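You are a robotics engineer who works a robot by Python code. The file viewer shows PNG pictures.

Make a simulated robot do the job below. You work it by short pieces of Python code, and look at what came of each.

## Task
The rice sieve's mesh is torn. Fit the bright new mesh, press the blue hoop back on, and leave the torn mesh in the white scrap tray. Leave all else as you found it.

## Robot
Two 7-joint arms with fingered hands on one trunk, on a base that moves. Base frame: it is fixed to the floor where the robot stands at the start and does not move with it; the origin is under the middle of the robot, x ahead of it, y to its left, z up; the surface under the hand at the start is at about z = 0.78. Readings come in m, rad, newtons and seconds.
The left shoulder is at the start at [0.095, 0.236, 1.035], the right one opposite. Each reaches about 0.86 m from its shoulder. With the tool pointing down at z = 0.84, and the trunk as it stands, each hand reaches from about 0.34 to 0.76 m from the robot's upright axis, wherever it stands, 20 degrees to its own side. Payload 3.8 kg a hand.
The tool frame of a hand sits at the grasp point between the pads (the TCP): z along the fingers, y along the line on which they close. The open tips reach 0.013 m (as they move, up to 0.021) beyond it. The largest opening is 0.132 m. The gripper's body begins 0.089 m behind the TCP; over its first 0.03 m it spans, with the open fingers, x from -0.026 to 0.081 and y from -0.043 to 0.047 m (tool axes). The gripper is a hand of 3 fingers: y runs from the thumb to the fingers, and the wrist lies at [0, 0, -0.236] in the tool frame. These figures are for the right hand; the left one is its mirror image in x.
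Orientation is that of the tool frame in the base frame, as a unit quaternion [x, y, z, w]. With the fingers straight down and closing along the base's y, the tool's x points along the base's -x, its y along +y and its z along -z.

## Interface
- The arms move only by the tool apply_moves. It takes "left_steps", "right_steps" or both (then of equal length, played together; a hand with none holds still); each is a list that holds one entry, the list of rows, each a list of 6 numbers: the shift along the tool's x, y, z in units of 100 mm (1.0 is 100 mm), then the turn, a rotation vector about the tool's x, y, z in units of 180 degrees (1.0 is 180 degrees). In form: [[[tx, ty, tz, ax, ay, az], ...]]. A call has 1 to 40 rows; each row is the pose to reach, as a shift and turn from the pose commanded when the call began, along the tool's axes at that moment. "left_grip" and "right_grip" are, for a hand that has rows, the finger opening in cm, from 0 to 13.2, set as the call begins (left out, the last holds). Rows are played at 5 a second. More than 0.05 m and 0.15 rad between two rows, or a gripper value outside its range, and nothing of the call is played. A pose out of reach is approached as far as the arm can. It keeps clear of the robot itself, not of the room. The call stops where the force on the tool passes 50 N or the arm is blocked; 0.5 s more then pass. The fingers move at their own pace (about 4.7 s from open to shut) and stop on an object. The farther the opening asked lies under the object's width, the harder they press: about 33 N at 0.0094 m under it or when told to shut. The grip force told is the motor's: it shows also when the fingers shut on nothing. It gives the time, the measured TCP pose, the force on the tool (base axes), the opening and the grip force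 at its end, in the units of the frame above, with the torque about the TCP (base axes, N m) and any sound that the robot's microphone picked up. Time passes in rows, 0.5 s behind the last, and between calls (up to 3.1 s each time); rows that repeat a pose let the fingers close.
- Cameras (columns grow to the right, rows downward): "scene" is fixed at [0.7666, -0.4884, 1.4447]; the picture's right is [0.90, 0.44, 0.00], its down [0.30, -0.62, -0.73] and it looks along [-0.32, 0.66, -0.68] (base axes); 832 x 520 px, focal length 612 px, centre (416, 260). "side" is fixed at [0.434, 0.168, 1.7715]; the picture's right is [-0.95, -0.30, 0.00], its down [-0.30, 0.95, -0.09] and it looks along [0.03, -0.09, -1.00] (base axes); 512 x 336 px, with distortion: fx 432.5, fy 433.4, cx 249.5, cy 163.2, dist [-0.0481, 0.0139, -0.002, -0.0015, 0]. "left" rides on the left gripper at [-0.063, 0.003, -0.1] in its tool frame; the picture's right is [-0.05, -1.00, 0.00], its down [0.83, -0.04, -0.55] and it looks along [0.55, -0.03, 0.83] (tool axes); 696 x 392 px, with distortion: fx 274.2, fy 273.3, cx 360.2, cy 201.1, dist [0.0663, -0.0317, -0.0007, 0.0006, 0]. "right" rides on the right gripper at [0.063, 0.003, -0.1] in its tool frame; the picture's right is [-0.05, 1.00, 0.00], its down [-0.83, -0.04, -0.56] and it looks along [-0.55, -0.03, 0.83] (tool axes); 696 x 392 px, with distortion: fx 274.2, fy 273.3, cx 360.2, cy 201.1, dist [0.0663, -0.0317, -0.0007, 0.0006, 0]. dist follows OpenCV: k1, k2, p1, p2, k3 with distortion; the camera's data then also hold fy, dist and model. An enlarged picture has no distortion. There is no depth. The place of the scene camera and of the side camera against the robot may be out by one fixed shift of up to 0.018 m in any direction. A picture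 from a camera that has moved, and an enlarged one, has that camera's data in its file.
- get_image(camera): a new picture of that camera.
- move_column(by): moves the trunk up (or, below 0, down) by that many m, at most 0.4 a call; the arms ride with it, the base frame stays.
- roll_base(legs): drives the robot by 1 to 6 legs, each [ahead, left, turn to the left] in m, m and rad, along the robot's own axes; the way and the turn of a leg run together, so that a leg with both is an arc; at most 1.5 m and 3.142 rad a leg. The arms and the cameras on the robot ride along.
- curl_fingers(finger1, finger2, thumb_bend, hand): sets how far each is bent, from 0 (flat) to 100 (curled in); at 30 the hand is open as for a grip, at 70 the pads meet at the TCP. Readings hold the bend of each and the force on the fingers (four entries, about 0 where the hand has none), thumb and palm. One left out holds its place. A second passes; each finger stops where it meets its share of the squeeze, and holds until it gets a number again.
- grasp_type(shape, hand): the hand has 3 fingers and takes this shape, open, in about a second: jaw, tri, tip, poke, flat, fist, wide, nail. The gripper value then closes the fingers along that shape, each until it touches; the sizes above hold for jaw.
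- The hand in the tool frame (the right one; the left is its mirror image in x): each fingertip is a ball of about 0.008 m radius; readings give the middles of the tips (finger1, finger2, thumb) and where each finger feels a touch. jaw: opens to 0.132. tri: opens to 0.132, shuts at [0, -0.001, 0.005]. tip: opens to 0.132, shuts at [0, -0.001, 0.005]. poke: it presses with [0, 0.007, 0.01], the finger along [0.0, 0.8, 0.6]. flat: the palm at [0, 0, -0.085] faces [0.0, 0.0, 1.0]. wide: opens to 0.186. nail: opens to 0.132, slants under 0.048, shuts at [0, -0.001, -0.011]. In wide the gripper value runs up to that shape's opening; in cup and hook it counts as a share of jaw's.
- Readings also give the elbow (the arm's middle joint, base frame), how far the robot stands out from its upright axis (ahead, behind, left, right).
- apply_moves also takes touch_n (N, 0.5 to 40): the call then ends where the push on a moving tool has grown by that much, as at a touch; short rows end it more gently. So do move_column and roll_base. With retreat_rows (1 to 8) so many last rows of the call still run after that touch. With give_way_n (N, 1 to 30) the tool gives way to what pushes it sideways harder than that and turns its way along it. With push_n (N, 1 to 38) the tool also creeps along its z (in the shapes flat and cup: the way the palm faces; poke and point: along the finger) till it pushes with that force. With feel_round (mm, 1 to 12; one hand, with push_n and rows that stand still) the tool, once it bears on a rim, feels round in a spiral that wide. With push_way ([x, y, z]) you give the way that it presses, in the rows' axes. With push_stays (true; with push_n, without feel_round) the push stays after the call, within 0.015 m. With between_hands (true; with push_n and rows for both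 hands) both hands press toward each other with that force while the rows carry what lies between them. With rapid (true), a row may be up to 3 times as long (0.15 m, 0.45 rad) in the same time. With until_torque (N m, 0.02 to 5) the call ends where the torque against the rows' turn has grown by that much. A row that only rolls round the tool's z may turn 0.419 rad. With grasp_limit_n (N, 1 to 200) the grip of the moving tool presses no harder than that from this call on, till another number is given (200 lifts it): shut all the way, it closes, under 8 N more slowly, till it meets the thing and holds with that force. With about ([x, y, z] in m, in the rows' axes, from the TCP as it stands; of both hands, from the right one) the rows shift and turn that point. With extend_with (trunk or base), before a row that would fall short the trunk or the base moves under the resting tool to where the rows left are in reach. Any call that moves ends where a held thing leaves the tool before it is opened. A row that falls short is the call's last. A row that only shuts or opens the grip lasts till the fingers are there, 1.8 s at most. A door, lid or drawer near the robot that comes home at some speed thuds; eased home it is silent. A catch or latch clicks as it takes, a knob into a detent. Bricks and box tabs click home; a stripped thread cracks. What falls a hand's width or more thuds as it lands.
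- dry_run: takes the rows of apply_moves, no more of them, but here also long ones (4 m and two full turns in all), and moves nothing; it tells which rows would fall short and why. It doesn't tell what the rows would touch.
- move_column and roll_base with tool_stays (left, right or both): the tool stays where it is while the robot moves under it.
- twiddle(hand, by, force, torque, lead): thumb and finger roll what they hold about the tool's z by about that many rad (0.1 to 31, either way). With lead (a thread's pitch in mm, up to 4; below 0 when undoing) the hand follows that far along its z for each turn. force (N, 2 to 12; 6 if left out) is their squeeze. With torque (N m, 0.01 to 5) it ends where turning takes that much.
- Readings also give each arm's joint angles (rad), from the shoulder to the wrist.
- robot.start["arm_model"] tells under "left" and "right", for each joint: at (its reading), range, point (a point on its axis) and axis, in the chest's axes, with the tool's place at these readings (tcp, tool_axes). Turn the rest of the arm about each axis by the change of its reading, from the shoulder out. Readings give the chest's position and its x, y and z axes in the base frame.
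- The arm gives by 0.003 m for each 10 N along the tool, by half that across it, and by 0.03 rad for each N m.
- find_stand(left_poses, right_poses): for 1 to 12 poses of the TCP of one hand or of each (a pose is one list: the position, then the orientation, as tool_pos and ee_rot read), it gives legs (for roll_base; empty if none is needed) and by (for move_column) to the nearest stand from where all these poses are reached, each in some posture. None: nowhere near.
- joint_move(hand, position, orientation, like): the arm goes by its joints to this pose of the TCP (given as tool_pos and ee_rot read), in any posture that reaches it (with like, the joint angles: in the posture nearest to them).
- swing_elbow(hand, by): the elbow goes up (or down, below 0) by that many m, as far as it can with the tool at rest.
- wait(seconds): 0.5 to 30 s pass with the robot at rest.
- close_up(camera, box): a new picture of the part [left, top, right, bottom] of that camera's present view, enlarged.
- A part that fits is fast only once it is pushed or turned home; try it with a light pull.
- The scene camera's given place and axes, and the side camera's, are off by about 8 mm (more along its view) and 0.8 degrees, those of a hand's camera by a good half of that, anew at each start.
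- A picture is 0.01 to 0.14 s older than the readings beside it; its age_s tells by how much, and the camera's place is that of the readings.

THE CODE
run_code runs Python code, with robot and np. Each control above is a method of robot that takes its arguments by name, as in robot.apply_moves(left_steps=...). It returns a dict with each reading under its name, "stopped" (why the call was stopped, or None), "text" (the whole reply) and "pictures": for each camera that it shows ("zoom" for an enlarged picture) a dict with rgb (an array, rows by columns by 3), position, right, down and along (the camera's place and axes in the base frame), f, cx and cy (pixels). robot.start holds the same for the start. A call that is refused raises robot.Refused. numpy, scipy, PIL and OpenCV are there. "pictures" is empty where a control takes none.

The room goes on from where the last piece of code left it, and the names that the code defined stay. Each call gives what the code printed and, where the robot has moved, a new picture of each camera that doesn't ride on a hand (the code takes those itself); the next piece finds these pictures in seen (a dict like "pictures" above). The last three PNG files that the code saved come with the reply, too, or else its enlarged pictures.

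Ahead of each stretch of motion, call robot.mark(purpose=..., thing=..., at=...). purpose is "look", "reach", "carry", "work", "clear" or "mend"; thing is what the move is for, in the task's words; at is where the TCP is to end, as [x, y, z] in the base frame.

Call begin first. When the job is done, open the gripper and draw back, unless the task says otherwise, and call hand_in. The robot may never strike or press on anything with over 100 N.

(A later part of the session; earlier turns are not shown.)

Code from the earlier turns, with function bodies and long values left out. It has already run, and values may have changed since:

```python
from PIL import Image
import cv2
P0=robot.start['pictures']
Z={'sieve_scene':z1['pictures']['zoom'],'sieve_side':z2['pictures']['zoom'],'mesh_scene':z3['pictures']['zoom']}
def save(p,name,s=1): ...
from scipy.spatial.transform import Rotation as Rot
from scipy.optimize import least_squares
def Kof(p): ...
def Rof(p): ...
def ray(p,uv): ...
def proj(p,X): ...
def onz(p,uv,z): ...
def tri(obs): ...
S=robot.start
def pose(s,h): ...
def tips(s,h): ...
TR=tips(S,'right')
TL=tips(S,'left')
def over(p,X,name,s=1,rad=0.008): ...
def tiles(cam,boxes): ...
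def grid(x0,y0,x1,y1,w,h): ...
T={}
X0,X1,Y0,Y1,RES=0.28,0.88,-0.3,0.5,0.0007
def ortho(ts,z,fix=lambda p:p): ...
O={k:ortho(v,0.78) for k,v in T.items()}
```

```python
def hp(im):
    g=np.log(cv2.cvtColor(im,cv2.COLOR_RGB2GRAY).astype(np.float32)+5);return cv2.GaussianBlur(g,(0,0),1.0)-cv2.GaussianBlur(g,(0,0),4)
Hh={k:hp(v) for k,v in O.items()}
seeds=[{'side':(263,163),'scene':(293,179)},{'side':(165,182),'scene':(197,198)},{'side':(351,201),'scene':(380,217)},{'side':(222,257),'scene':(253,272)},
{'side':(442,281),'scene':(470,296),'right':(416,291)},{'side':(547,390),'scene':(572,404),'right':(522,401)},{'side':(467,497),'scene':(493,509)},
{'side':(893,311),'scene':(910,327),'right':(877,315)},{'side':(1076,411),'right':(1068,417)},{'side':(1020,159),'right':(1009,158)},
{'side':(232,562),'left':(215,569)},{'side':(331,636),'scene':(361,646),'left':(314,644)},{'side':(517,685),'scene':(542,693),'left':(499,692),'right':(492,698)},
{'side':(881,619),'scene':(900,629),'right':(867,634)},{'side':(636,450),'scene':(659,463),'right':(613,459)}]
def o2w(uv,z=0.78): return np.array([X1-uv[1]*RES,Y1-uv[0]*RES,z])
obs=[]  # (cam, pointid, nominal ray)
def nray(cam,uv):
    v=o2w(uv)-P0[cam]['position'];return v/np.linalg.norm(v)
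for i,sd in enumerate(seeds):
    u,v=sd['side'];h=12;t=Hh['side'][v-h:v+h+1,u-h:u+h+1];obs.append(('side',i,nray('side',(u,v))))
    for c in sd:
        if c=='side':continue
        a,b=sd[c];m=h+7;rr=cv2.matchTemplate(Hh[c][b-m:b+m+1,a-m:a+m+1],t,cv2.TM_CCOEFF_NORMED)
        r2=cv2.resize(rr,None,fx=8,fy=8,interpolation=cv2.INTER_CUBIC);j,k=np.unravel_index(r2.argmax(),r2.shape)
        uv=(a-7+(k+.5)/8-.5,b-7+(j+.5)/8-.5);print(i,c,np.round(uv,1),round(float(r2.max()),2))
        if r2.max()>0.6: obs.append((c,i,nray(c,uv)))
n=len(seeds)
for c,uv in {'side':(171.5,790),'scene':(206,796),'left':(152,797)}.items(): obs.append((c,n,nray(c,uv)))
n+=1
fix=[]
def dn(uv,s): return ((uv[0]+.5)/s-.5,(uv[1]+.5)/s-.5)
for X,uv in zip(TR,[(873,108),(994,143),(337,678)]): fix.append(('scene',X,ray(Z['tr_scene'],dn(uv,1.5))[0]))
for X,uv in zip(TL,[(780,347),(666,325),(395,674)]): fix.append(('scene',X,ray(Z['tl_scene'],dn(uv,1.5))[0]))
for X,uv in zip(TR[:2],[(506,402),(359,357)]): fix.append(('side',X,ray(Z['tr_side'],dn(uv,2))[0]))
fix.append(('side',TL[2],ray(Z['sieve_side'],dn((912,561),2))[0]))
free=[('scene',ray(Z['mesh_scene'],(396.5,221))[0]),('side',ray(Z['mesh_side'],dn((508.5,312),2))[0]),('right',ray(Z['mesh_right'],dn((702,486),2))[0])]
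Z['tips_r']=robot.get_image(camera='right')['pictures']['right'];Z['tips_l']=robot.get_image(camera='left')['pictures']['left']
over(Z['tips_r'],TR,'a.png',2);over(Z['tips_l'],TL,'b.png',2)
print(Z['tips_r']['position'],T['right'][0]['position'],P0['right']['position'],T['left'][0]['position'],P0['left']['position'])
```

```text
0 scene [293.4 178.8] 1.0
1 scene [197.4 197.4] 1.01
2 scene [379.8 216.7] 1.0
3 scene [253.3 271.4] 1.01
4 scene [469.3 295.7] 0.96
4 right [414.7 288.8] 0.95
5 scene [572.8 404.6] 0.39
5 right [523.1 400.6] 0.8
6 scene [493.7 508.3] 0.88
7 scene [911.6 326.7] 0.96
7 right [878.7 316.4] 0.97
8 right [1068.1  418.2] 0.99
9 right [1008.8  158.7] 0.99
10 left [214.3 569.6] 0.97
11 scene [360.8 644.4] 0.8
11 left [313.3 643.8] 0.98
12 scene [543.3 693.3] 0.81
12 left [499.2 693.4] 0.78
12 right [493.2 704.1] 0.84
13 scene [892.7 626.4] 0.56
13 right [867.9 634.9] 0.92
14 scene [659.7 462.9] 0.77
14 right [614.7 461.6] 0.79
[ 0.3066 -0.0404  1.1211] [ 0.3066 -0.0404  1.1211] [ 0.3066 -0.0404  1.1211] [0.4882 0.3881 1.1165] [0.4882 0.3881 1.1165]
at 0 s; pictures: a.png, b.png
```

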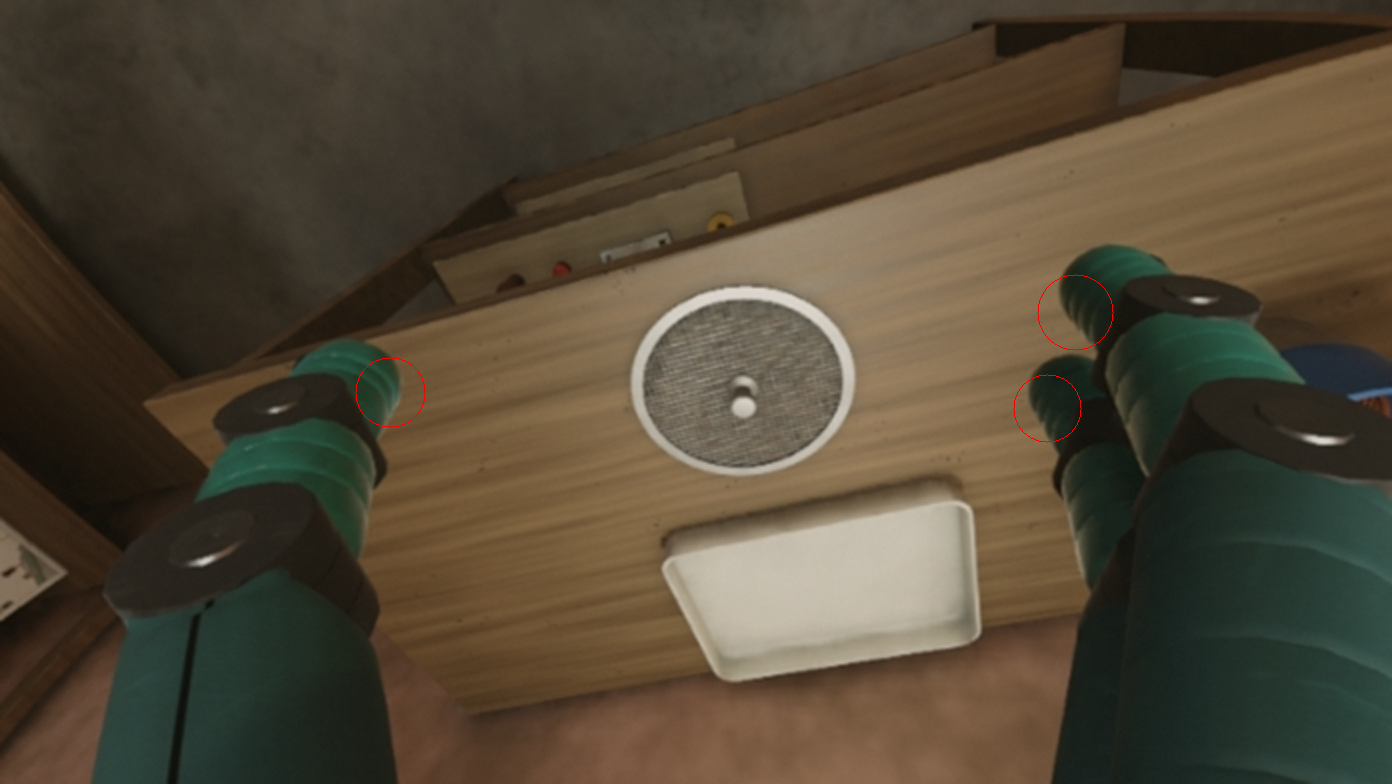

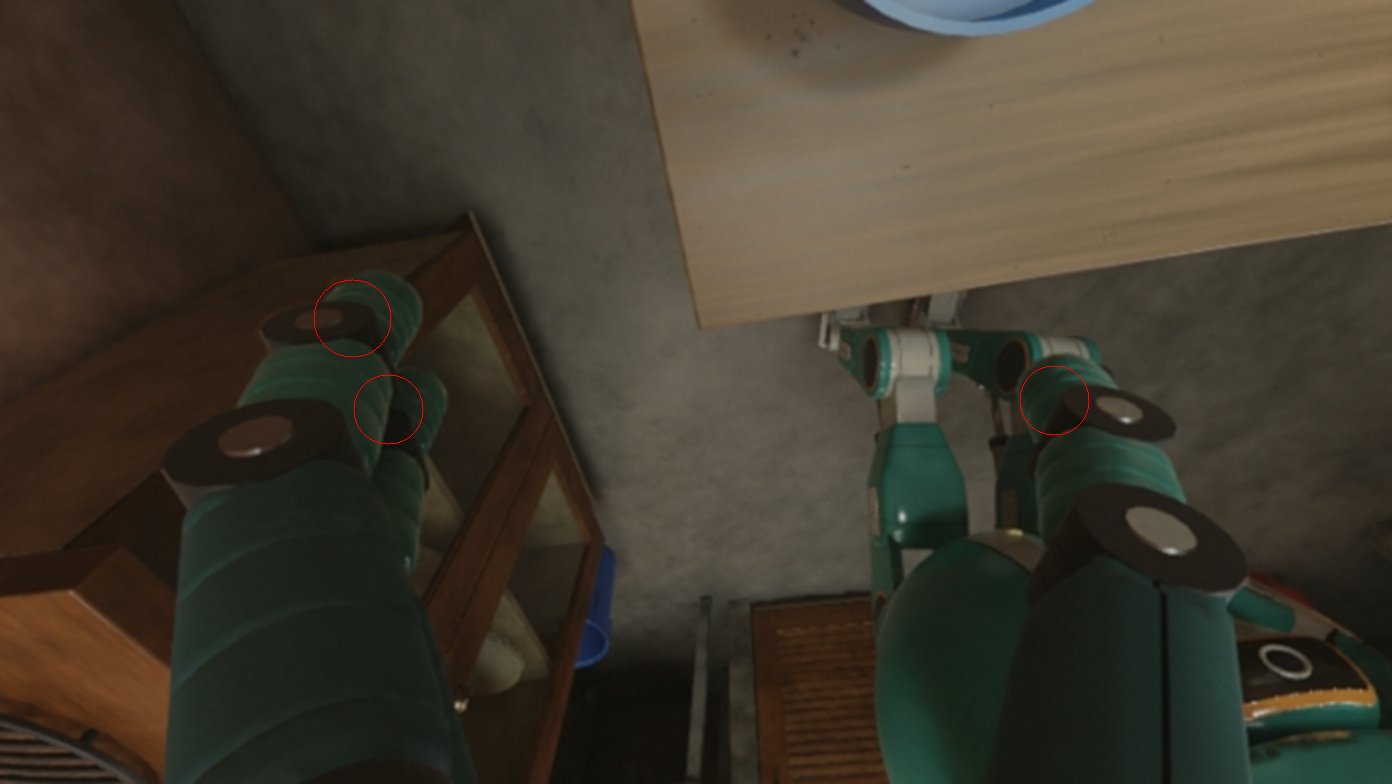

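```python
obs=[o for o in obs if not (o[0]=='right' and o[1]==12)]
for X,uv in zip(TR,[(1108,290),(1071,392),(353,380)]): fix.append(('right',X,ray(Z['tips_r'],dn(uv,2))[0]))
for X,uv in zip(TL,[(373,311),(405,404),(1065,392)]): fix.append(('left',X,ray(Z['tips_l'],dn(uv,2))[0]))
cams=['scene','side','right','left']
def unpack(x): return {c:(x[6*i:6*i+3],x[6*i+3:6*i+6]) for i,c in enumerate(cams)}
def cray(C,c,v):
    R=Rof(P0[c]);t,w=C[c]
    return P0[c]['position']+R@t, R@Rot.from_rotvec(w).apply(R.T@v)
def res(x):
    C=unpack(x);z=x[24];K=x[25:28];sh=x[28:31];pts=x[31:].reshape(-1,2);r=[]
    for c,i,v in obs:
        o,d=cray(C,c,v);r+=list(np.cross(np.r_[pts[i],z]-o,d)/0.0005)
    for c,v in free:
        o,d=cray(C,c,v);r+=list(np.cross(K-o,d)/0.0007)
    for c,X,v in fix:
        o,d=cray(C,c,v);r+=list(np.cross(X-o,d)/0.001)
    for c in cams:
        s=1 if c in('scene','side') else .55
        t=C[c][0]-(Rof(P0[c]).T@sh if s==1 else 0)
        r+=list(t/(np.array([.006,.006,.012])*s))+list(C[c][1]/(0.010*s))
    r+=list(sh/0.01)
    return np.array(r)
x0=np.r_[np.zeros(24),0.78,0.53,-0.04,0.8,0,0,0,np.array([o2w(s['side'])[:2] for s in seeds]+[o2w((171,790))[:2]]).ravel()]
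sol=least_squares(res,x0,loss='soft_l1',x_scale=0.01);x=sol.x;CAL=unpack(x)
sd=np.sqrt(np.diag(np.linalg.inv(sol.jac.T@sol.jac)))
print(CAL,x[24:31],sd[:33],sol.cost,len(sol.fun),np.abs(sol.fun).max())
ZT=x[24];SPECK=np.c_[x[31:].reshape(-1,2),np.full(n,ZT)]
def cal(p,c):
    q=dict(p);R=Rof(p);t,w=CAL[c];q['position']=p['position']+R@t;R2=R@Rot.from_rotvec(w).as_matrix()
    q['right'],q['down'],q['along']=R2.T;return q
print(tri([(cal(Z['sieve_scene'],'scene'),(397,228)),(cal(Z['sieve_side'],'side'),dn((515,320),2))]))
```

```text
{'scene': (array([ 0.0156, -0.0149,  0.0007]), array([ 0.0068, -0.001 , -0.0011])), 'side': (array([-0.0025,  0.0093, -0.0093]), array([-0.0058,  0.0047, -0.0016])), 'right': (array([0.0007, 0.0026, 0.0104]), array([0.0007, 0.0033, 0.0042])), 'left': (array([-0.0034,  0.0009, -0.0018]), array([-0.006 ,  0.0027, -0.0032]))} [ 0.7816  0.5246 -0.0341  0.8067  0.0025  0.0114  0.0078] [0.0025 0.0019 0.0027 0.0022 0.0025 0.0017 0.0037 0.0028 0.0019 0.0032 0.0041 0.0021 0.0008 0.0007 0.0009 0.0026 0.0024 0.0021 0.0011 0.0009 0.001  0.004
 0.0041 0.0034 0.0012 0.001  0.0008 0.0013 0.0058 0.0053 0.0065 0.0012 0.0014] 11.459026123555214 195 1.5753180390414139
(array([0.5764, 0.3027, 0.8464]), [1.9669824199196197e-06, 1.966982419812007e-06])
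at 0 s; pictures: none, as the robot has not moved
```

```python
ss=cal(Z['sieve_scene'],'scene');sd_=cal(Z['sieve_side'],'side')
def fitc(ob,z0,c0=(0.576,0.303),fixc=False,fixz=False):
    def f(q):
        c=c0 if fixc else q[:2]; z=z0 if fixz else q[2]
        return np.concatenate([np.linalg.norm(onz(p,uv,z)[:,:2]-c,axis=1)-q[3] for p,uv in ob])
    s=least_squares(f,[*c0,z0,0.08],x_scale=0.01);return s.x,round(float(np.abs(s.fun).max()),4)
d2=lambda L:[dn(u,2) for u in L]
print('top outer',fitc([(ss,[(185,175),(627,205),(385,58),(425,324),(207,118)]),(sd_,d2([(238,328),(764,326),(503,63),(500,596)]))],0.87))
print('top inner',fitc([(ss,[(195,175),(617,205),(385,64),(425,317)]),(sd_,d2([(251,328),(503,77),(500,582)]))],0.87))
cS=(0.5764,0.3027)
print('hoop bottom',fitc([(ss,[(420,418),(300,394),(240,364),(200,330),(500,409),(560,382),(586,358)])],0.82,cS,True))
print('body bottom',fitc([(ss,[(410,489),(300,468),(240,436),(200,395),(500,473),(560,438)])],0.78,cS,True))
print('ledge outer',fitc([(ss,[(385,127),(300,137),(240,164),(500,151),(560,189),(590,228)])],0.84,cS,True))
print('ledge inner',fitc([(ss,[(385,140),(300,152),(240,186),(500,167),(560,217)]),(sd_,d2([(308,322),(734,322),(520,104),(520,535)]))],0.84,cS,True))
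print('ledge inner bottom',fitc([(ss,[(385,158),(300,170),(240,204),(500,188),(560,243)])],0.84,cS,True))
ms=cal(Z['mesh_scene'],'scene');md=cal(Z['mesh_side'],'side');mr=cal(Z['mesh_right'],'right')
print('new mesh',fitc([(ms,[(146,280),(650,268),(400,70),(390,482)]),(md,d2([(230,330),(789,330),(510,55),(510,605)])),(mr,d2([(305,395),(1093,385),(700,58),(695,727)]))],0.785,(0.5246,-0.034)))
print('knob d',58/ms['f']*np.dot(x[25:28]-ms['position'],ms['along']))
za=robot.close_up(camera='scene',box=[452,195,532,275])['pictures']['zoom'];zb=robot.close_up(camera='scene',box=[505,190,585,275])['pictures']['zoom']
zc=robot.close_up(camera='scene',box=[360,345,420,385])['pictures']['zoom']
def gam(p,g=0.7): return (255*(p['rgb']/255.)**g).astype(np.uint8)
save(gam(za),'a.png',1.5);save(gam(zb),'b.png',1.5);save(gam(zc),'c.png',1.2)
```

```text
top outer (array([0.5765, 0.3034, 0.869 , 0.0873]), 0.0003)
top inner (array([0.5765, 0.3035, 0.8687, 0.0831]), 0.0002)
hoop bottom (array([ 0.5764, -2.8475,  0.8246,  0.0894]), 0.0013)
body bottom (array([0.5764, 7.4367, 0.7835, 0.0855]), 0.0018)
ledge outer (array([0.5764, 7.7631, 0.8383, 0.0813]), 0.0011)
ledge inner (array([ 0.5764, -7.1577,  0.8371,  0.0731]), 0.001)
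ledge inner bottom (array([ 0.5764, 12.0261,  0.829 ,  0.0712]), 0.0009)
new mesh (array([ 0.5248, -0.0341,  0.7866,  0.0784]), 0.0005)
knob d 0.01771676091500304
at 0 s; pictures: a.png, b.png, c.png
```

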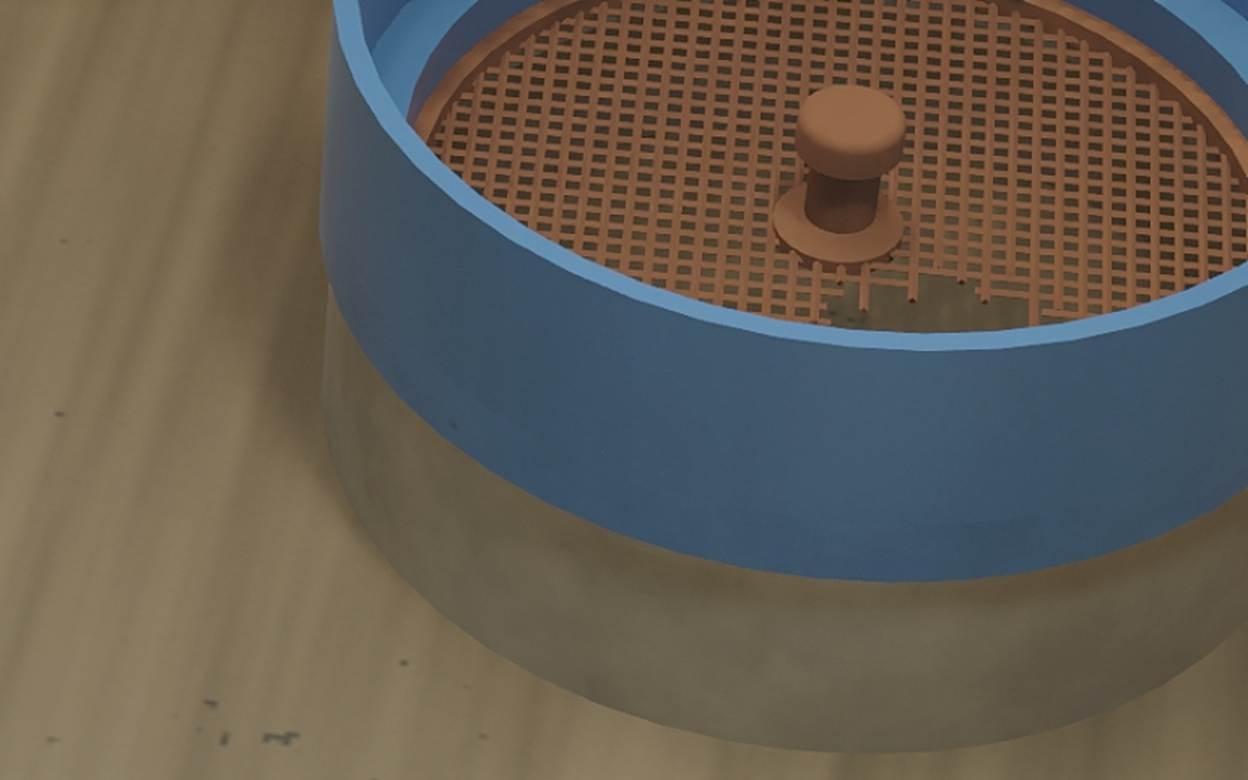

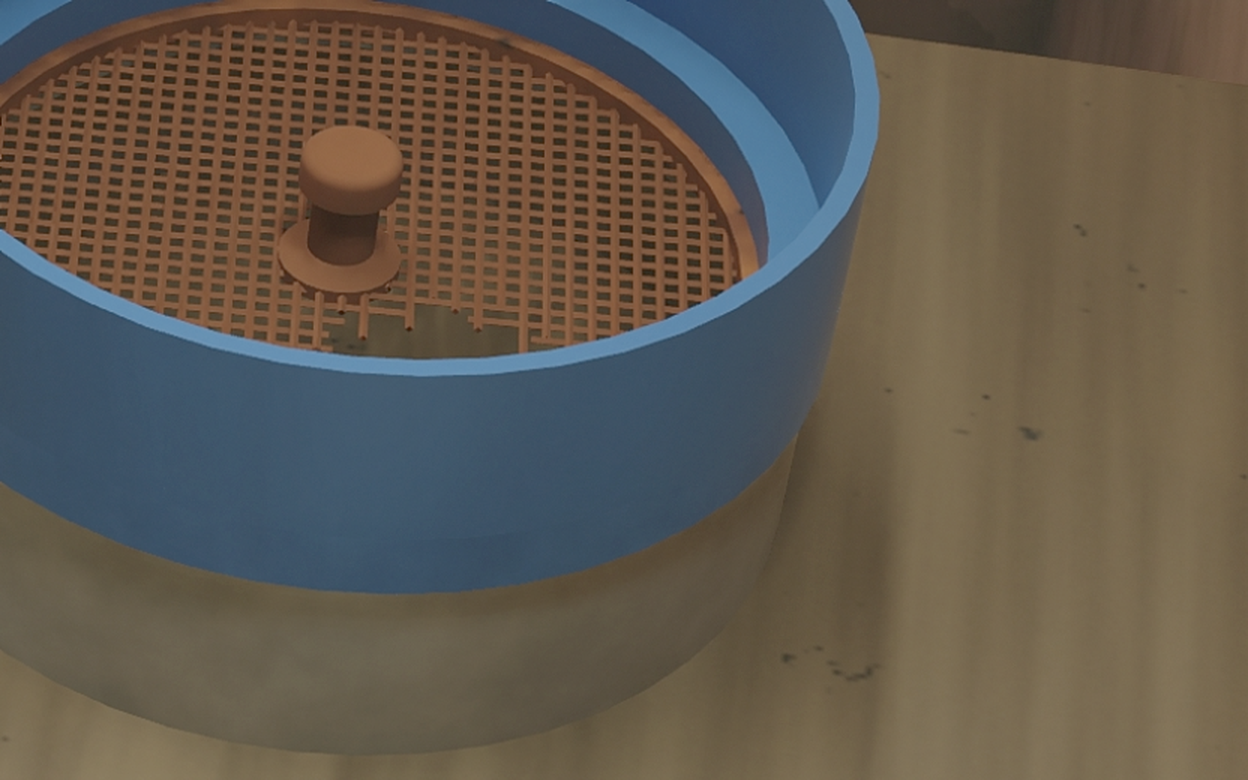

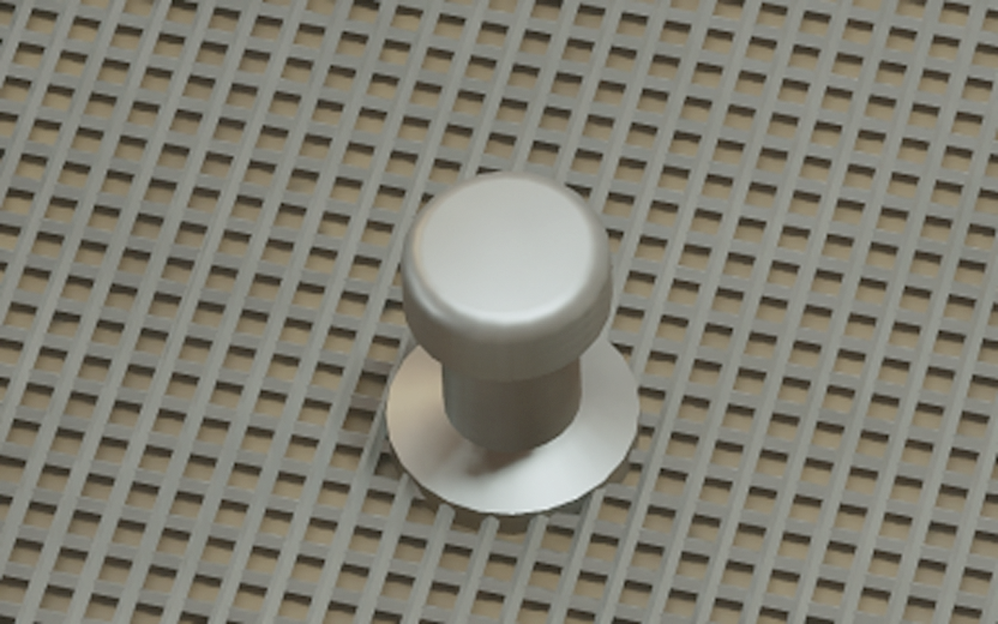

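```python
cS=np.array([0.5765,0.3033]);cN=np.array([0.5247,-0.0341])
sc=cal(P0['scene'],'scene');si=cal(P0['side'],'side');lc=cal(Z['tips_l'],'left');rc=cal(Z['tips_r'],'right')
print('cabinet top corner',tri([(cal(Z['tl_scene'],'scene'),dn((262,97),1.5)),(lc,dn((72,592),2))]))
print('cab floor',onz(lc,[dn((470,214),2),dn((603,540),2)],0.0),onz(sc,[(240,250),(355,268)],0))
zt=cal(Z['table_side'],'side')
print('tray',onz(zt,[dn(u,2.4) for u in [(323,109),(529,121),(503,391),(296,376)]],0.81))
print('table',onz(zt,[dn(u,2.4) for u in [(240,724),(721,763),(779,0),(322,0)]],ZT))
def down(yaw): return Rot.from_euler('z',yaw)*Rot.from_quat([0,1,0,0])
def PQ(p,R): return [float(v) for v in list(p)+list(R.as_quat())]
fs=robot.find_stand(left_poses=[PQ([*cS,0.84],down(0)),PQ([*cS,0.93],down(0)),PQ([0.5,0.52,0.93],down(0))],
 right_poses=[PQ([*cS,0.835],down(0.5)),PQ([*cS,0.92],down(0.5)),PQ([0.73,0.03,0.80],down(0.2)),PQ([*cN,0.80],down(0.2))])
print(fs['text'])
```

```text
cabinet top corner (array([0.1812, 0.7649, 0.9038]), [0.001405760518911477, 0.0014057605189115856])
cab floor [[ 0.1521  0.8673  0.    ]
 [-0.7788  0.6671  0.    ]] [[-0.4998  0.7129  0.    ]
 [-0.0847  0.812  -0.    ]]
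tray [[ 0.8545 -0.0681  0.81  ]
 [ 0.6678 -0.1156  0.81  ]
 [ 0.611   0.1322  0.81  ]
 [ 0.7954  0.1763  0.81  ]]
table [[ 0.7486  0.4939  0.7816]
 [ 0.3188  0.3946  0.7816]
 [ 0.4812 -0.3127  0.7816]
 [ 0.9036 -0.1777  0.7816]]
legs: [[0.075, 0.15, 0.0], [0.0, 0.0, 0.262]]
by: 0.0
at 0 s; pictures: scene, side
```

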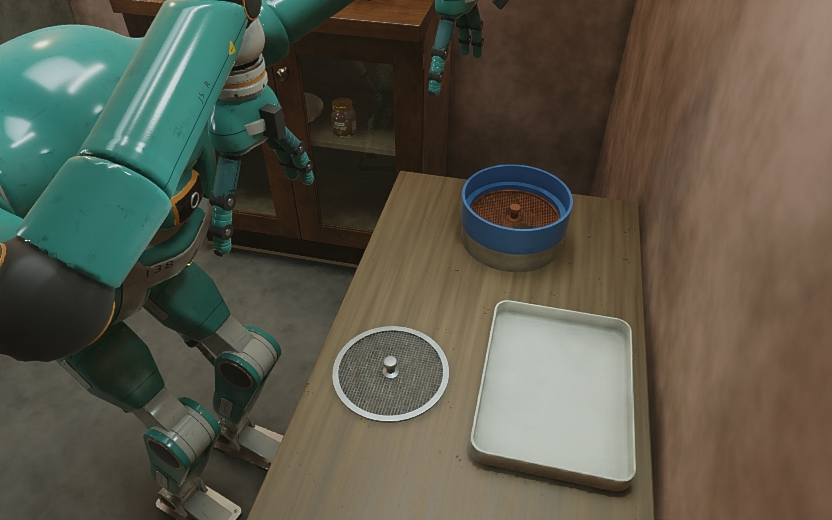

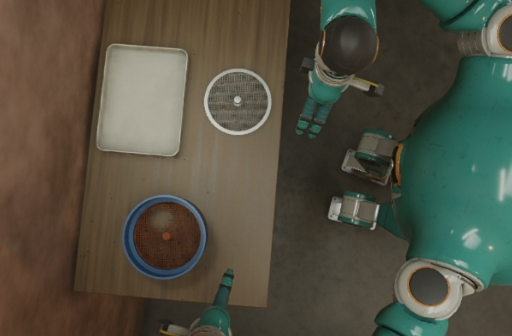

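```python
def show(r,hs=('left','right')):
    global last
    last=r
    print('t',r['t'],'stopped',r['stopped'])
    for h in hs:
        print(h,'pos',r[h+'_tool_pos'],'rot',r[h+'_ee_rot'],'F',r[h+'_contact_force'],'T',r[h+'_torque'],'w',r[h+'_gripper_width'],'gf',r[h+'_finger_force'],r[h+'_finger forces'])
        print('   tips',r[h+'_fingertips'],'q',r[h+'_joint angles'],'elb',r[h+'_elbow'])
    std=('t:','left_tool','left_ee','left_contact_force:','left_torque:','left_gripper','left_finger_force','left_shape','left_bend','left_finger forces','left_fingertips','left_joint','left_elbow','stands','chest axes','trunk')
    std=std+tuple(s.replace('left_','right_') for s in std)
    print('\n'.join(l for l in r['text'].split('\n') if not l.startswith(std)))
robot.mark(purpose='reach',thing='blue hoop',at=[0.396,0.579,1.018])
show(robot.roll_base(legs=[[0.092,0.089,0.25]]))
```

```text
t 1.8 stopped None
left pos [0.3989, 0.5785, 1.0169] rot [-0.121, 0.993, 0.0, 0.001] F [-0.5, -0.5, -1.0] T [0.01, -0.02, -0.02] w 0.132 gf 0.0 [0.0, 0.1, 0.0, 0.0, 0.0, 0.0]
   tips [[-0.0114, 0.074, 0.0046], [0.0113, 0.0735, 0.005], [0.0006, -0.0752, 0.0046]] q [1.714, 1.754, -0.606, 1.841, -1.19, 2.011, -0.892] elb [0.1495, 0.6649, 1.1168]
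right pos [0.4491, 0.1492, 1.0189] rot [-0.12, 0.993, 0.001, 0.0] F [0.4, 0.0, 0.2] T [-0.03, 0.01, 0.0] w 0.132 gf 0.1 [0.0, 0.1, 0.0, 0.0, 0.0, 0.0]
   tips [[0.0112, 0.0736, 0.0054], [-0.0122, 0.0739, 0.0042], [0.0002, -0.0743, 0.0039]] q [2.238, 0.838, -0.869, 1.965, 2.019, -1.951, 0.199] elb [0.5409, -0.1071, 1.1332]
robot x, y, heading: [0.0798, 0.1018, 0.242]
chest position: [0.1277, 0.1146, 1.0351]
at 2 s; pictures: scene, side
```

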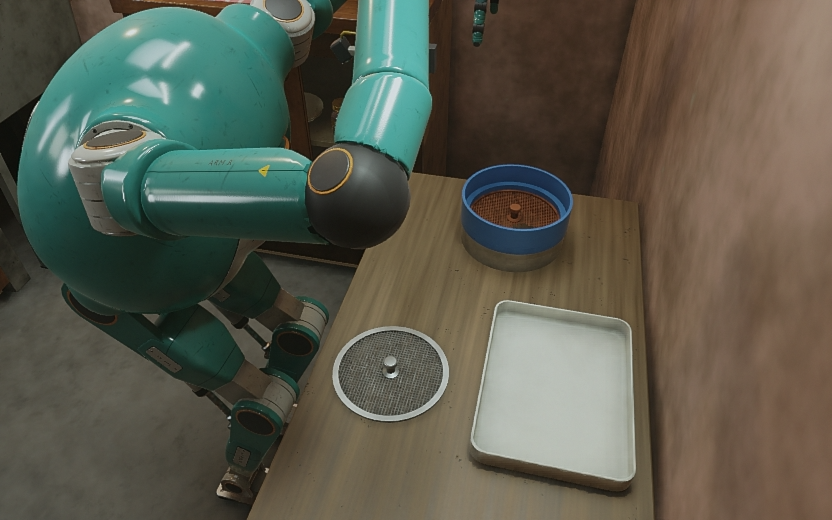

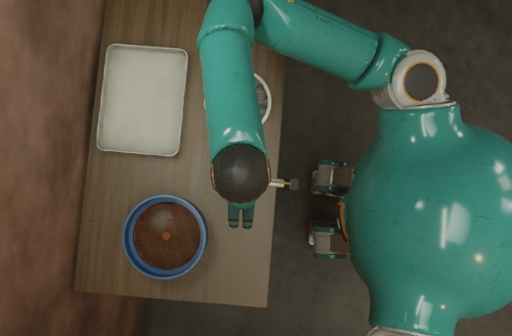

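```python
def img(c): return cal(robot.get_image(camera=c)['pictures'][c],c)
def zoom(c,box): return cal(robot.close_up(camera=c,box=[int(v) for v in box])['pictures']['zoom'],c)
def circ(c,z,r,n=90):
    a=np.linspace(0,2*np.pi,n);return np.c_[c[0]+r*np.cos(a),c[1]+r*np.sin(a),np.full(n,z)]
def dots(p,X,name,s=1.5,g=0.8):
    im=np.ascontiguousarray(cv2.resize(gam(p,g),None,fx=s,fy=s,interpolation=cv2.INTER_CUBIC))
    X=np.array(X).reshape(-1,3);c=(X-p['position'])@Rof(p);ok=(c[:,2]>0)&(np.hypot(c[:,0],c[:,1])<1.6*c[:,2])
    if ok.any():
        for uv in (proj(p,X[ok])+.5)*s-.5: cv2.circle(im,(int(round(uv[0])),int(round(uv[1]))),1,(255,0,0),-1)
    Image.fromarray(im).save(name)
from scipy.spatial.transform import Slerp
from scipy.interpolate import PchipInterpolator
CMD={h:pose(last,h) for h in('left','right')}
def rows(h,poses):
    p0,R0=CMD[h]
    return [[[float(v) for v in np.r_[R0.inv().apply(np.array(p)-p0)*10,(R0.inv()*R).as_rotvec()/np.pi]] for p,R in poses]]
def path(h,wps,n=None,step=0.03,astep=0.1):
    ps=np.array([CMD[h][0]]+[w[0] for w in wps],float);Rs=Rot.concatenate([CMD[h][1]]+[w[1] for w in wps])
    d=np.array([max(np.linalg.norm(ps[i+1]-ps[i])/step,(Rs[i].inv()*Rs[i+1]).magnitude()/astep,1e-3) for i in range(len(wps))]);s=np.r_[0,np.cumsum(d)]
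    if n is None: n=int(np.ceil(s[-1]*1.25))+1
    u=np.arange(1,n+1)/n;u=np.clip((0.4*u+0.6*(3*u**2-2*u**3))*s[-1],0,s[-1])
    return list(zip(PchipInterpolator(s,ps)(u),Slerp(s,Rs)(u)))
def go(L=None,R=None,dry=False,quiet=False,**kw):
    a={};P={'left':L,'right':R};P={h:v for h,v in P.items() if v is not None};m=max(len(v) for v in P.values())
    for h,v in P.items(): a[h+'_steps']=rows(h,list(v)+[v[-1]]*(m-len(v)))
    if dry: print(robot.dry_run(**a)['text']);return
    r=robot.apply_moves(**a,**kw)
    for h,v in P.items(): CMD[h]=(np.array(v[-1][0]),v[-1][1]) if not r['stopped'] and 'push_n' not in kw else pose(r,h)
    if not quiet: show(r,tuple(P))
    return r
pr=img('right');pl=img('left')
M=np.r_[SPECK,circ(cS,0.869,0.0873),circ(cN,0.7866,0.0784)]
dots(pr,M,'a.png',2);dots(pl,M,'b.png',2)
go(L=[(np.r_[cS,0.92],down(0.242)),(np.r_[cS,0.835],down(0.242)),(np.r_[cS,0.92],down(0.242)),([0.52,0.53,0.92],down(0.242))],dry=True)
```

```text
every row is in reach
left fingertips at the last pose, as now bent (base frame): [[0.513, 0.605, 0.915], [0.49, 0.599, 0.915], [0.538, 0.457, 0.916]]
at 2 s; pictures: scene, side, a.png, b.png
```

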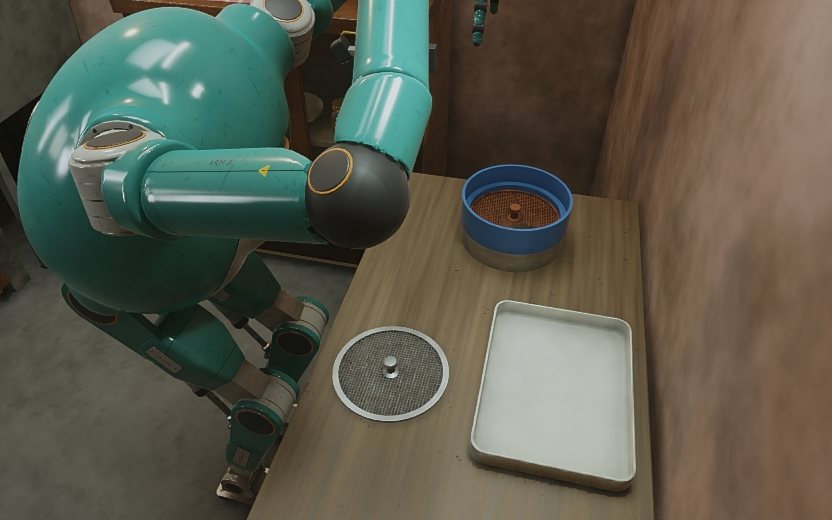

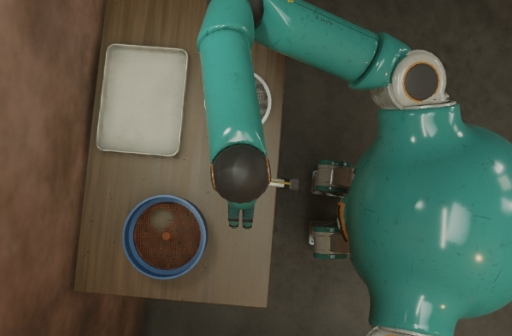

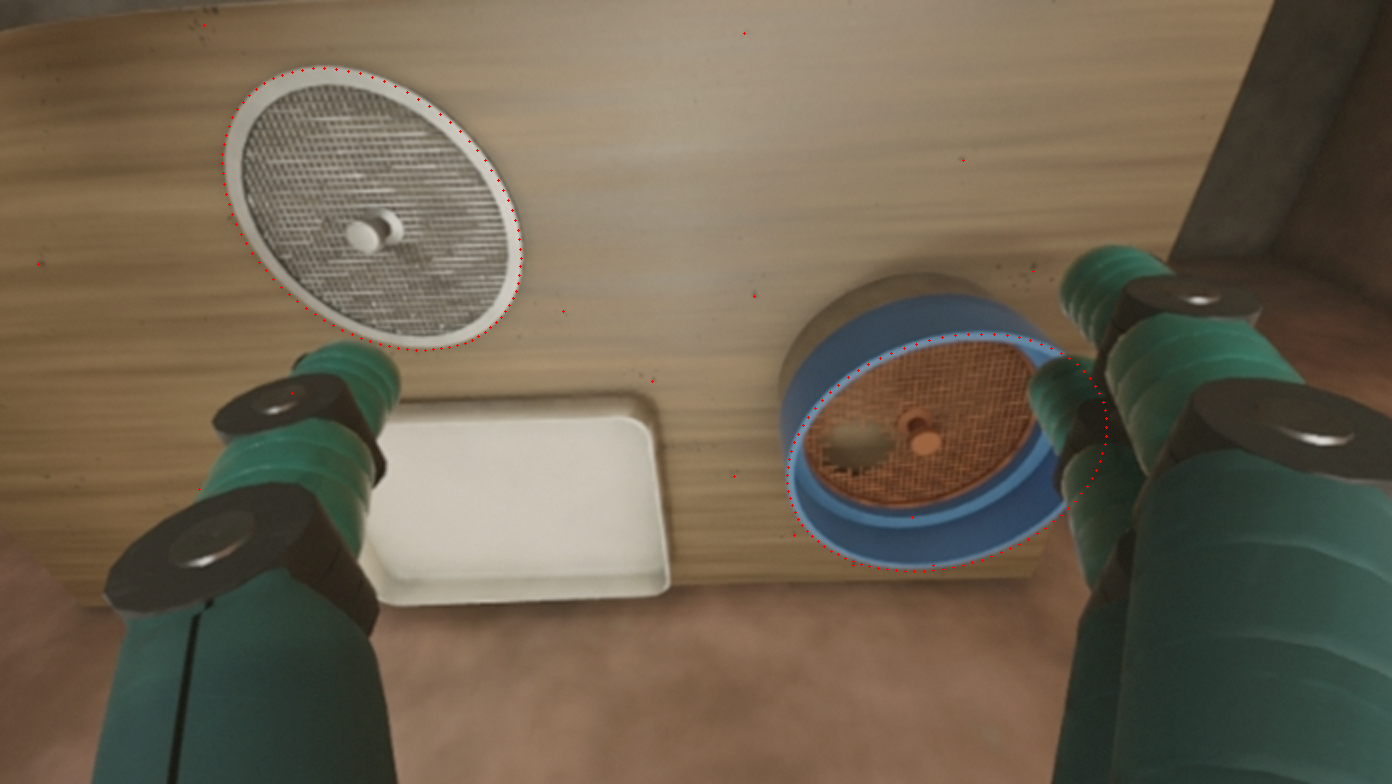

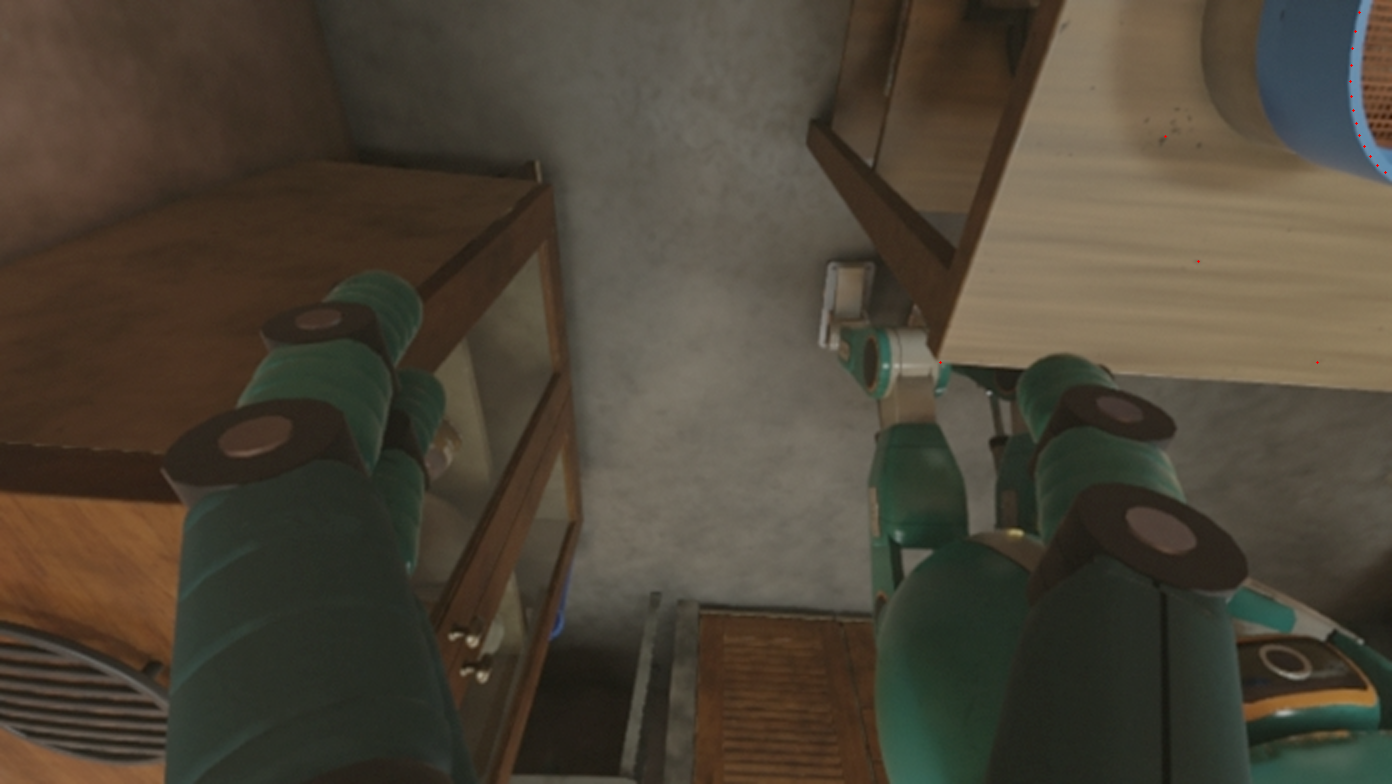

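```python
YL=1.2
go(L=path('left',[([0.56,0.33,0.93],down(YL-0.1)),(np.r_[cS,0.885],down(YL))]),dry=True)
robot.mark(purpose='reach',thing='blue hoop',at=[*cS.tolist(),0.885])
show(robot.grasp_type(shape='wide',hand='left'),('left',))
r=go(L=path('left',[([0.56,0.33,0.93],down(YL-0.1)),(np.r_[cS,0.885],down(YL))]))
print(tips(r,'left'),np.linalg.norm(tips(r,'left')[:,:2]-cS,axis=1))
pl=img('left');dots(pl,M,'a.png',2)
dots(zoom('scene',[410,110,640,280]),np.r_[M,tips(r,'left')],'b.png',1.5)
dots(zoom('right',[360,110,610,330]),np.r_[M,tips(r,'left')],'c.png',2)
```

```text
every row is in reach
left fingertips at the last pose, as now bent (base frame): [[0.512, 0.341, 0.88], [0.503, 0.319, 0.88], [0.646, 0.277, 0.881]]
t 2.7 stopped None
left pos [0.3987, 0.5786, 1.0173] rot [-0.121, 0.993, 0.0, 0.001] F [-0.6, -1.0, 0.7] T [-0.01, 0.01, 0.01] w 0.1851 gf 0.1 [0.0, 0.0, 0.0, 0.0, 0.0, 0.0]
   tips [[-0.0119, 0.102, -0.013], [0.0118, 0.1021, -0.013], [0.0003, -0.1024, -0.0151]] q [1.716, 1.754, -0.606, 1.841, -1.19, 2.011, -0.892] elb [0.1479, 0.6678, 1.1166]
robot x, y, heading: [0.08, 0.102, 0.242]
chest position: [0.1276, 0.1146, 1.0351]
t 6.5 stopped None
left pos [0.5765, 0.3057, 0.8854] rot [-0.565, 0.825, 0.001, 0.0] F [-0.5, 0.7, 0.3] T [0.01, -0.02, -0.01] w 0.1851 gf 0.1 [0.0, 0.0, 0.0, 0.0, 0.0, 0.1]
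   tips [[-0.0119, 0.102, -0.013], [0.0118, 0.1021, -0.013], [0.0002, -0.1023, -0.0162]] q [2.129, 0.911, -1.283, 1.627, -1.408, 1.644, 0.583] elb [0.3792, 0.5344, 1.0938]
left joints allow a turn about the tool's z of: [3.491, -2.443]
robot x, y, heading: [0.08, 0.102, 0.242]
chest position: [0.1277, 0.1147, 1.0351]
[[0.4857 0.3536 0.8986]
 [0.4771 0.3316 0.8986]
 [0.6718 0.2685 0.9014]] [0.1038 0.1034 0.1015]
at 6 s; pictures: scene, side, a.png, b.png, c.png
```

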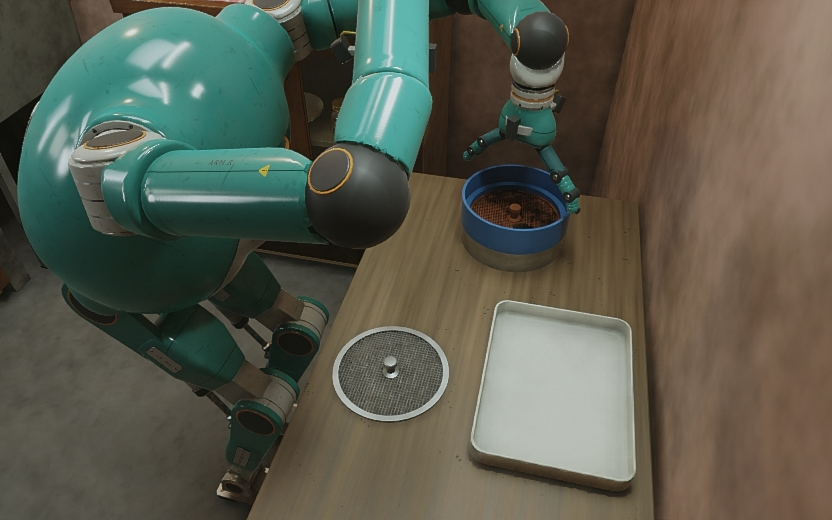

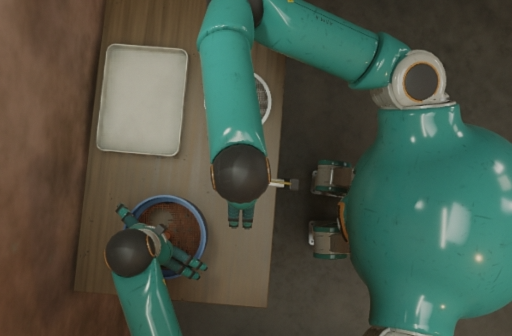

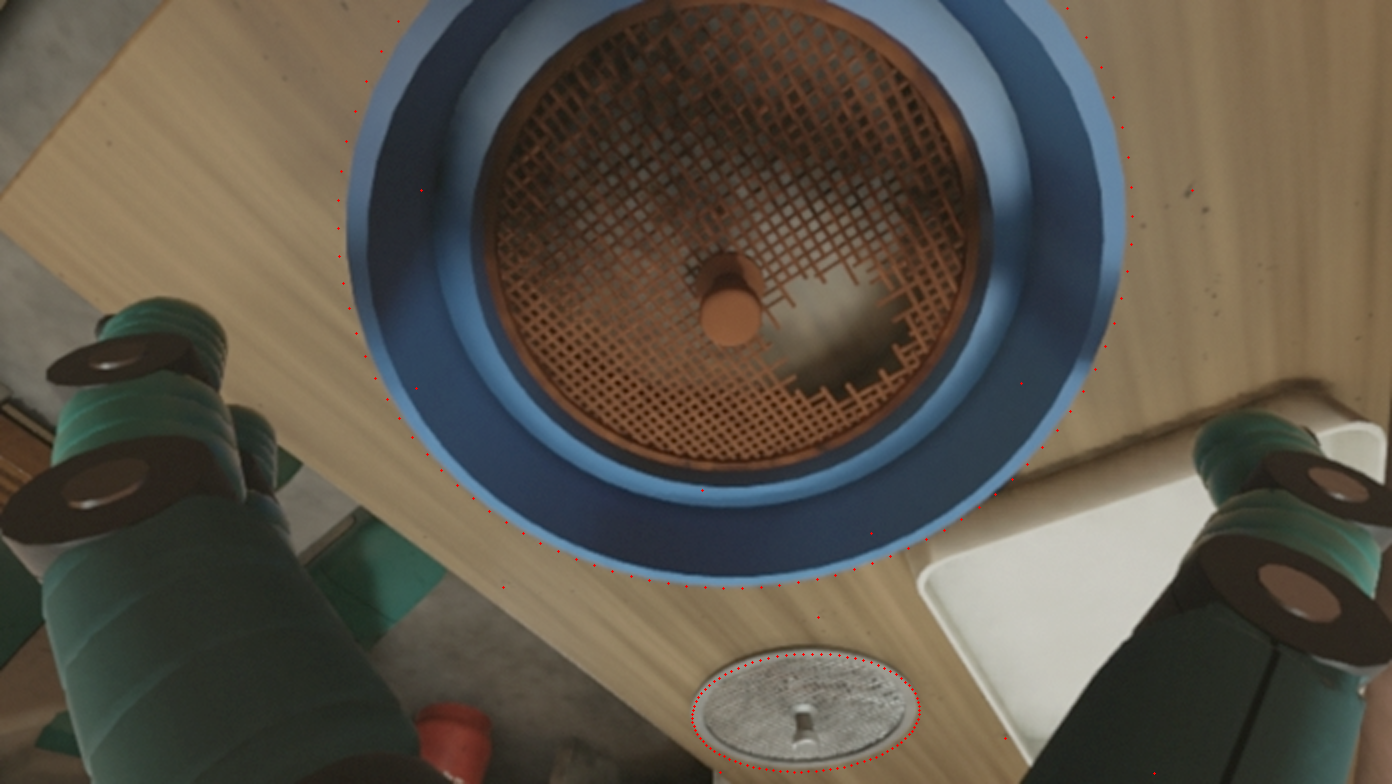

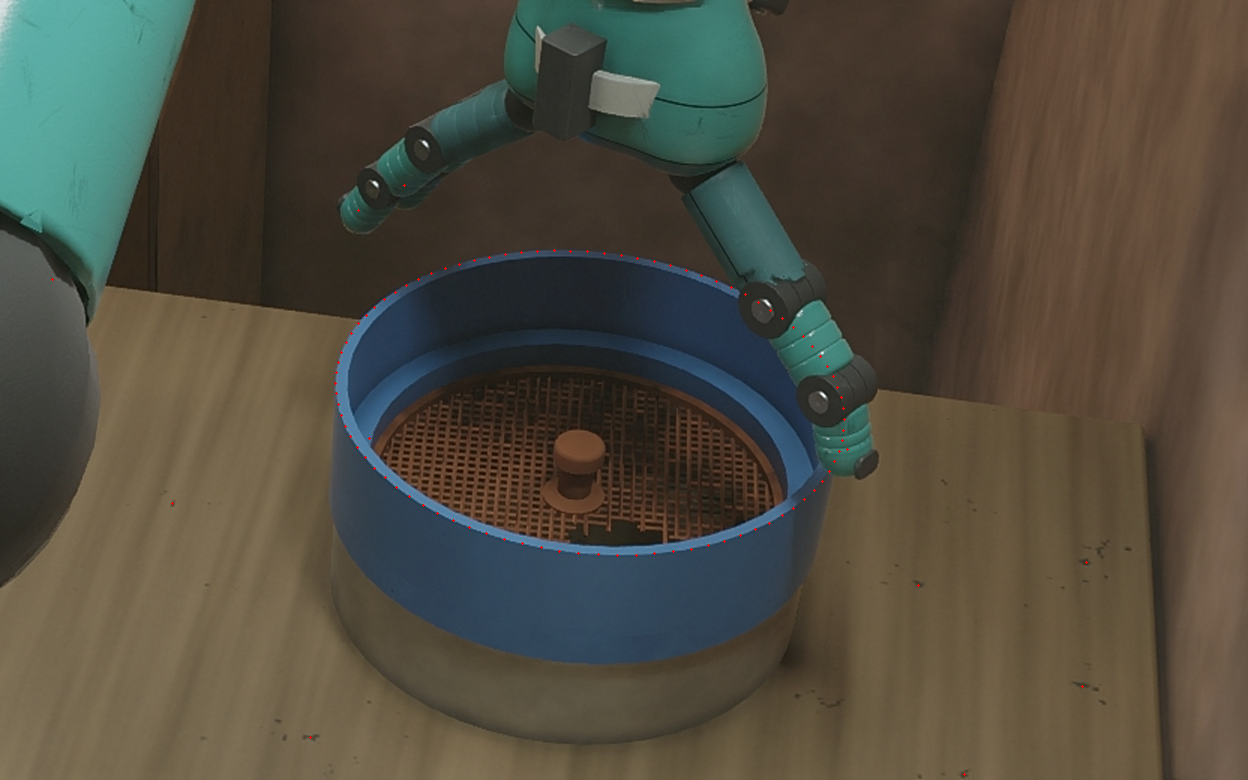

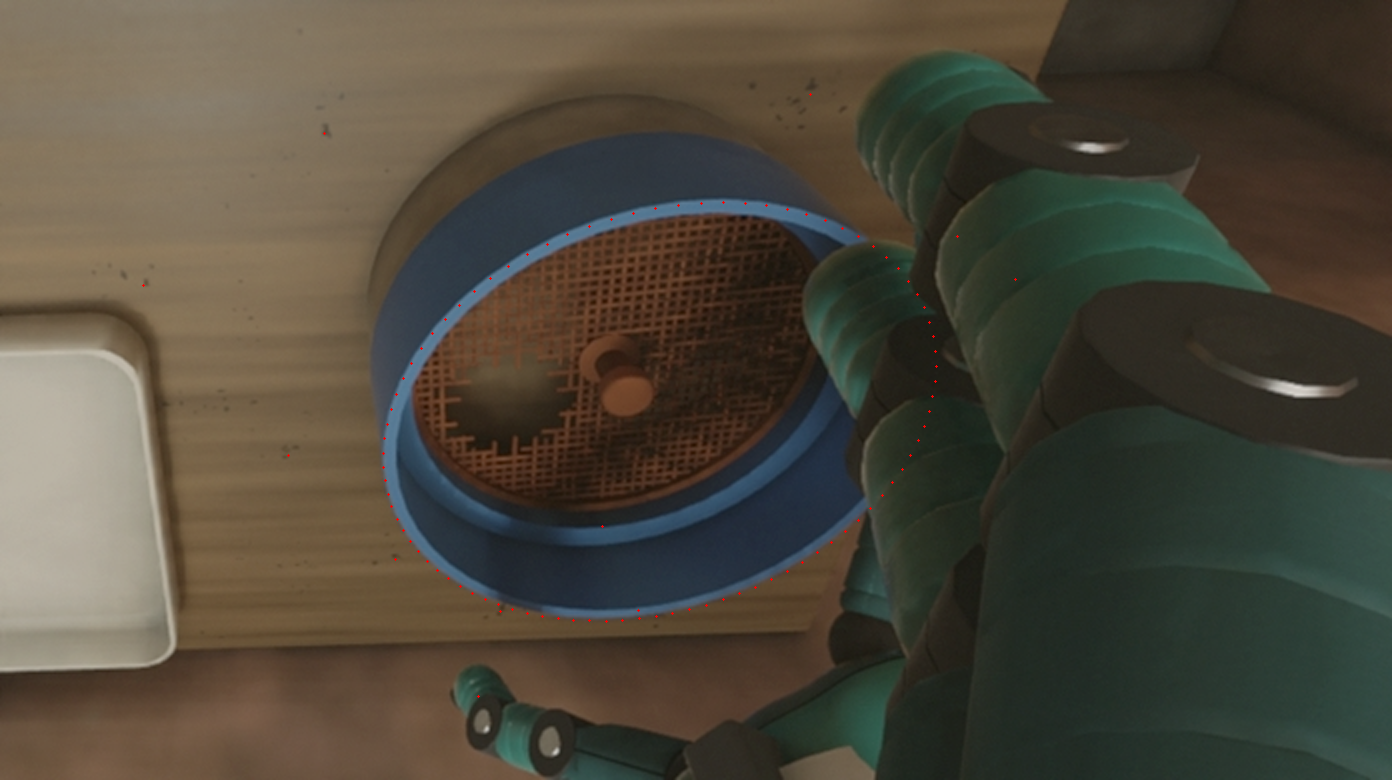

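```python
zs=zoom('scene',[410,110,640,280]);p,R=pose(last,'left')
def ontool(pic,uv,xp):
    o=R.inv().apply(pic['position']-p);d=R.inv().apply(ray(pic,uv)[0]);return o+d*(xp-o[0])/d[0]
print('thumb',ontool(zs,dn((843,450),1.5),0),ontool(zs,dn((818,401),1.5),0.0105),ontool(zs,dn((762,311),1.5),0.0115))
print('f2',ontool(zs,dn((361,213),1.5),0.0118),ontool(zs,dn((373,188),1.5),0.0118+0.0095),ontool(zs,dn((421,149),1.5),0.0118+0.0105))
print(fitc([(pl,d2([(346,225),(1126,215),(735,587),(425,5),(1048,5)]))],0.869))
print(onz(pl,dn((730,318),2),0.8464), onz(pl,dn((730,318),2),0.845))
```

```text
thumb [ 0.     -0.1009 -0.0148] [ 0.0105 -0.0945 -0.0362] [ 0.0115 -0.0691 -0.0578]
f2 [ 0.0118  0.1007 -0.0124] [ 0.0213  0.0875 -0.0332] [ 0.0223  0.0664 -0.0591]
(array([0.5947, 0.3665, 0.9855, 0.    ]), 0.0)
[[0.5764 0.3033 0.8464]] [[0.5762 0.3026 0.845 ]]
at 6 s; pictures: 068_zoom.png
```

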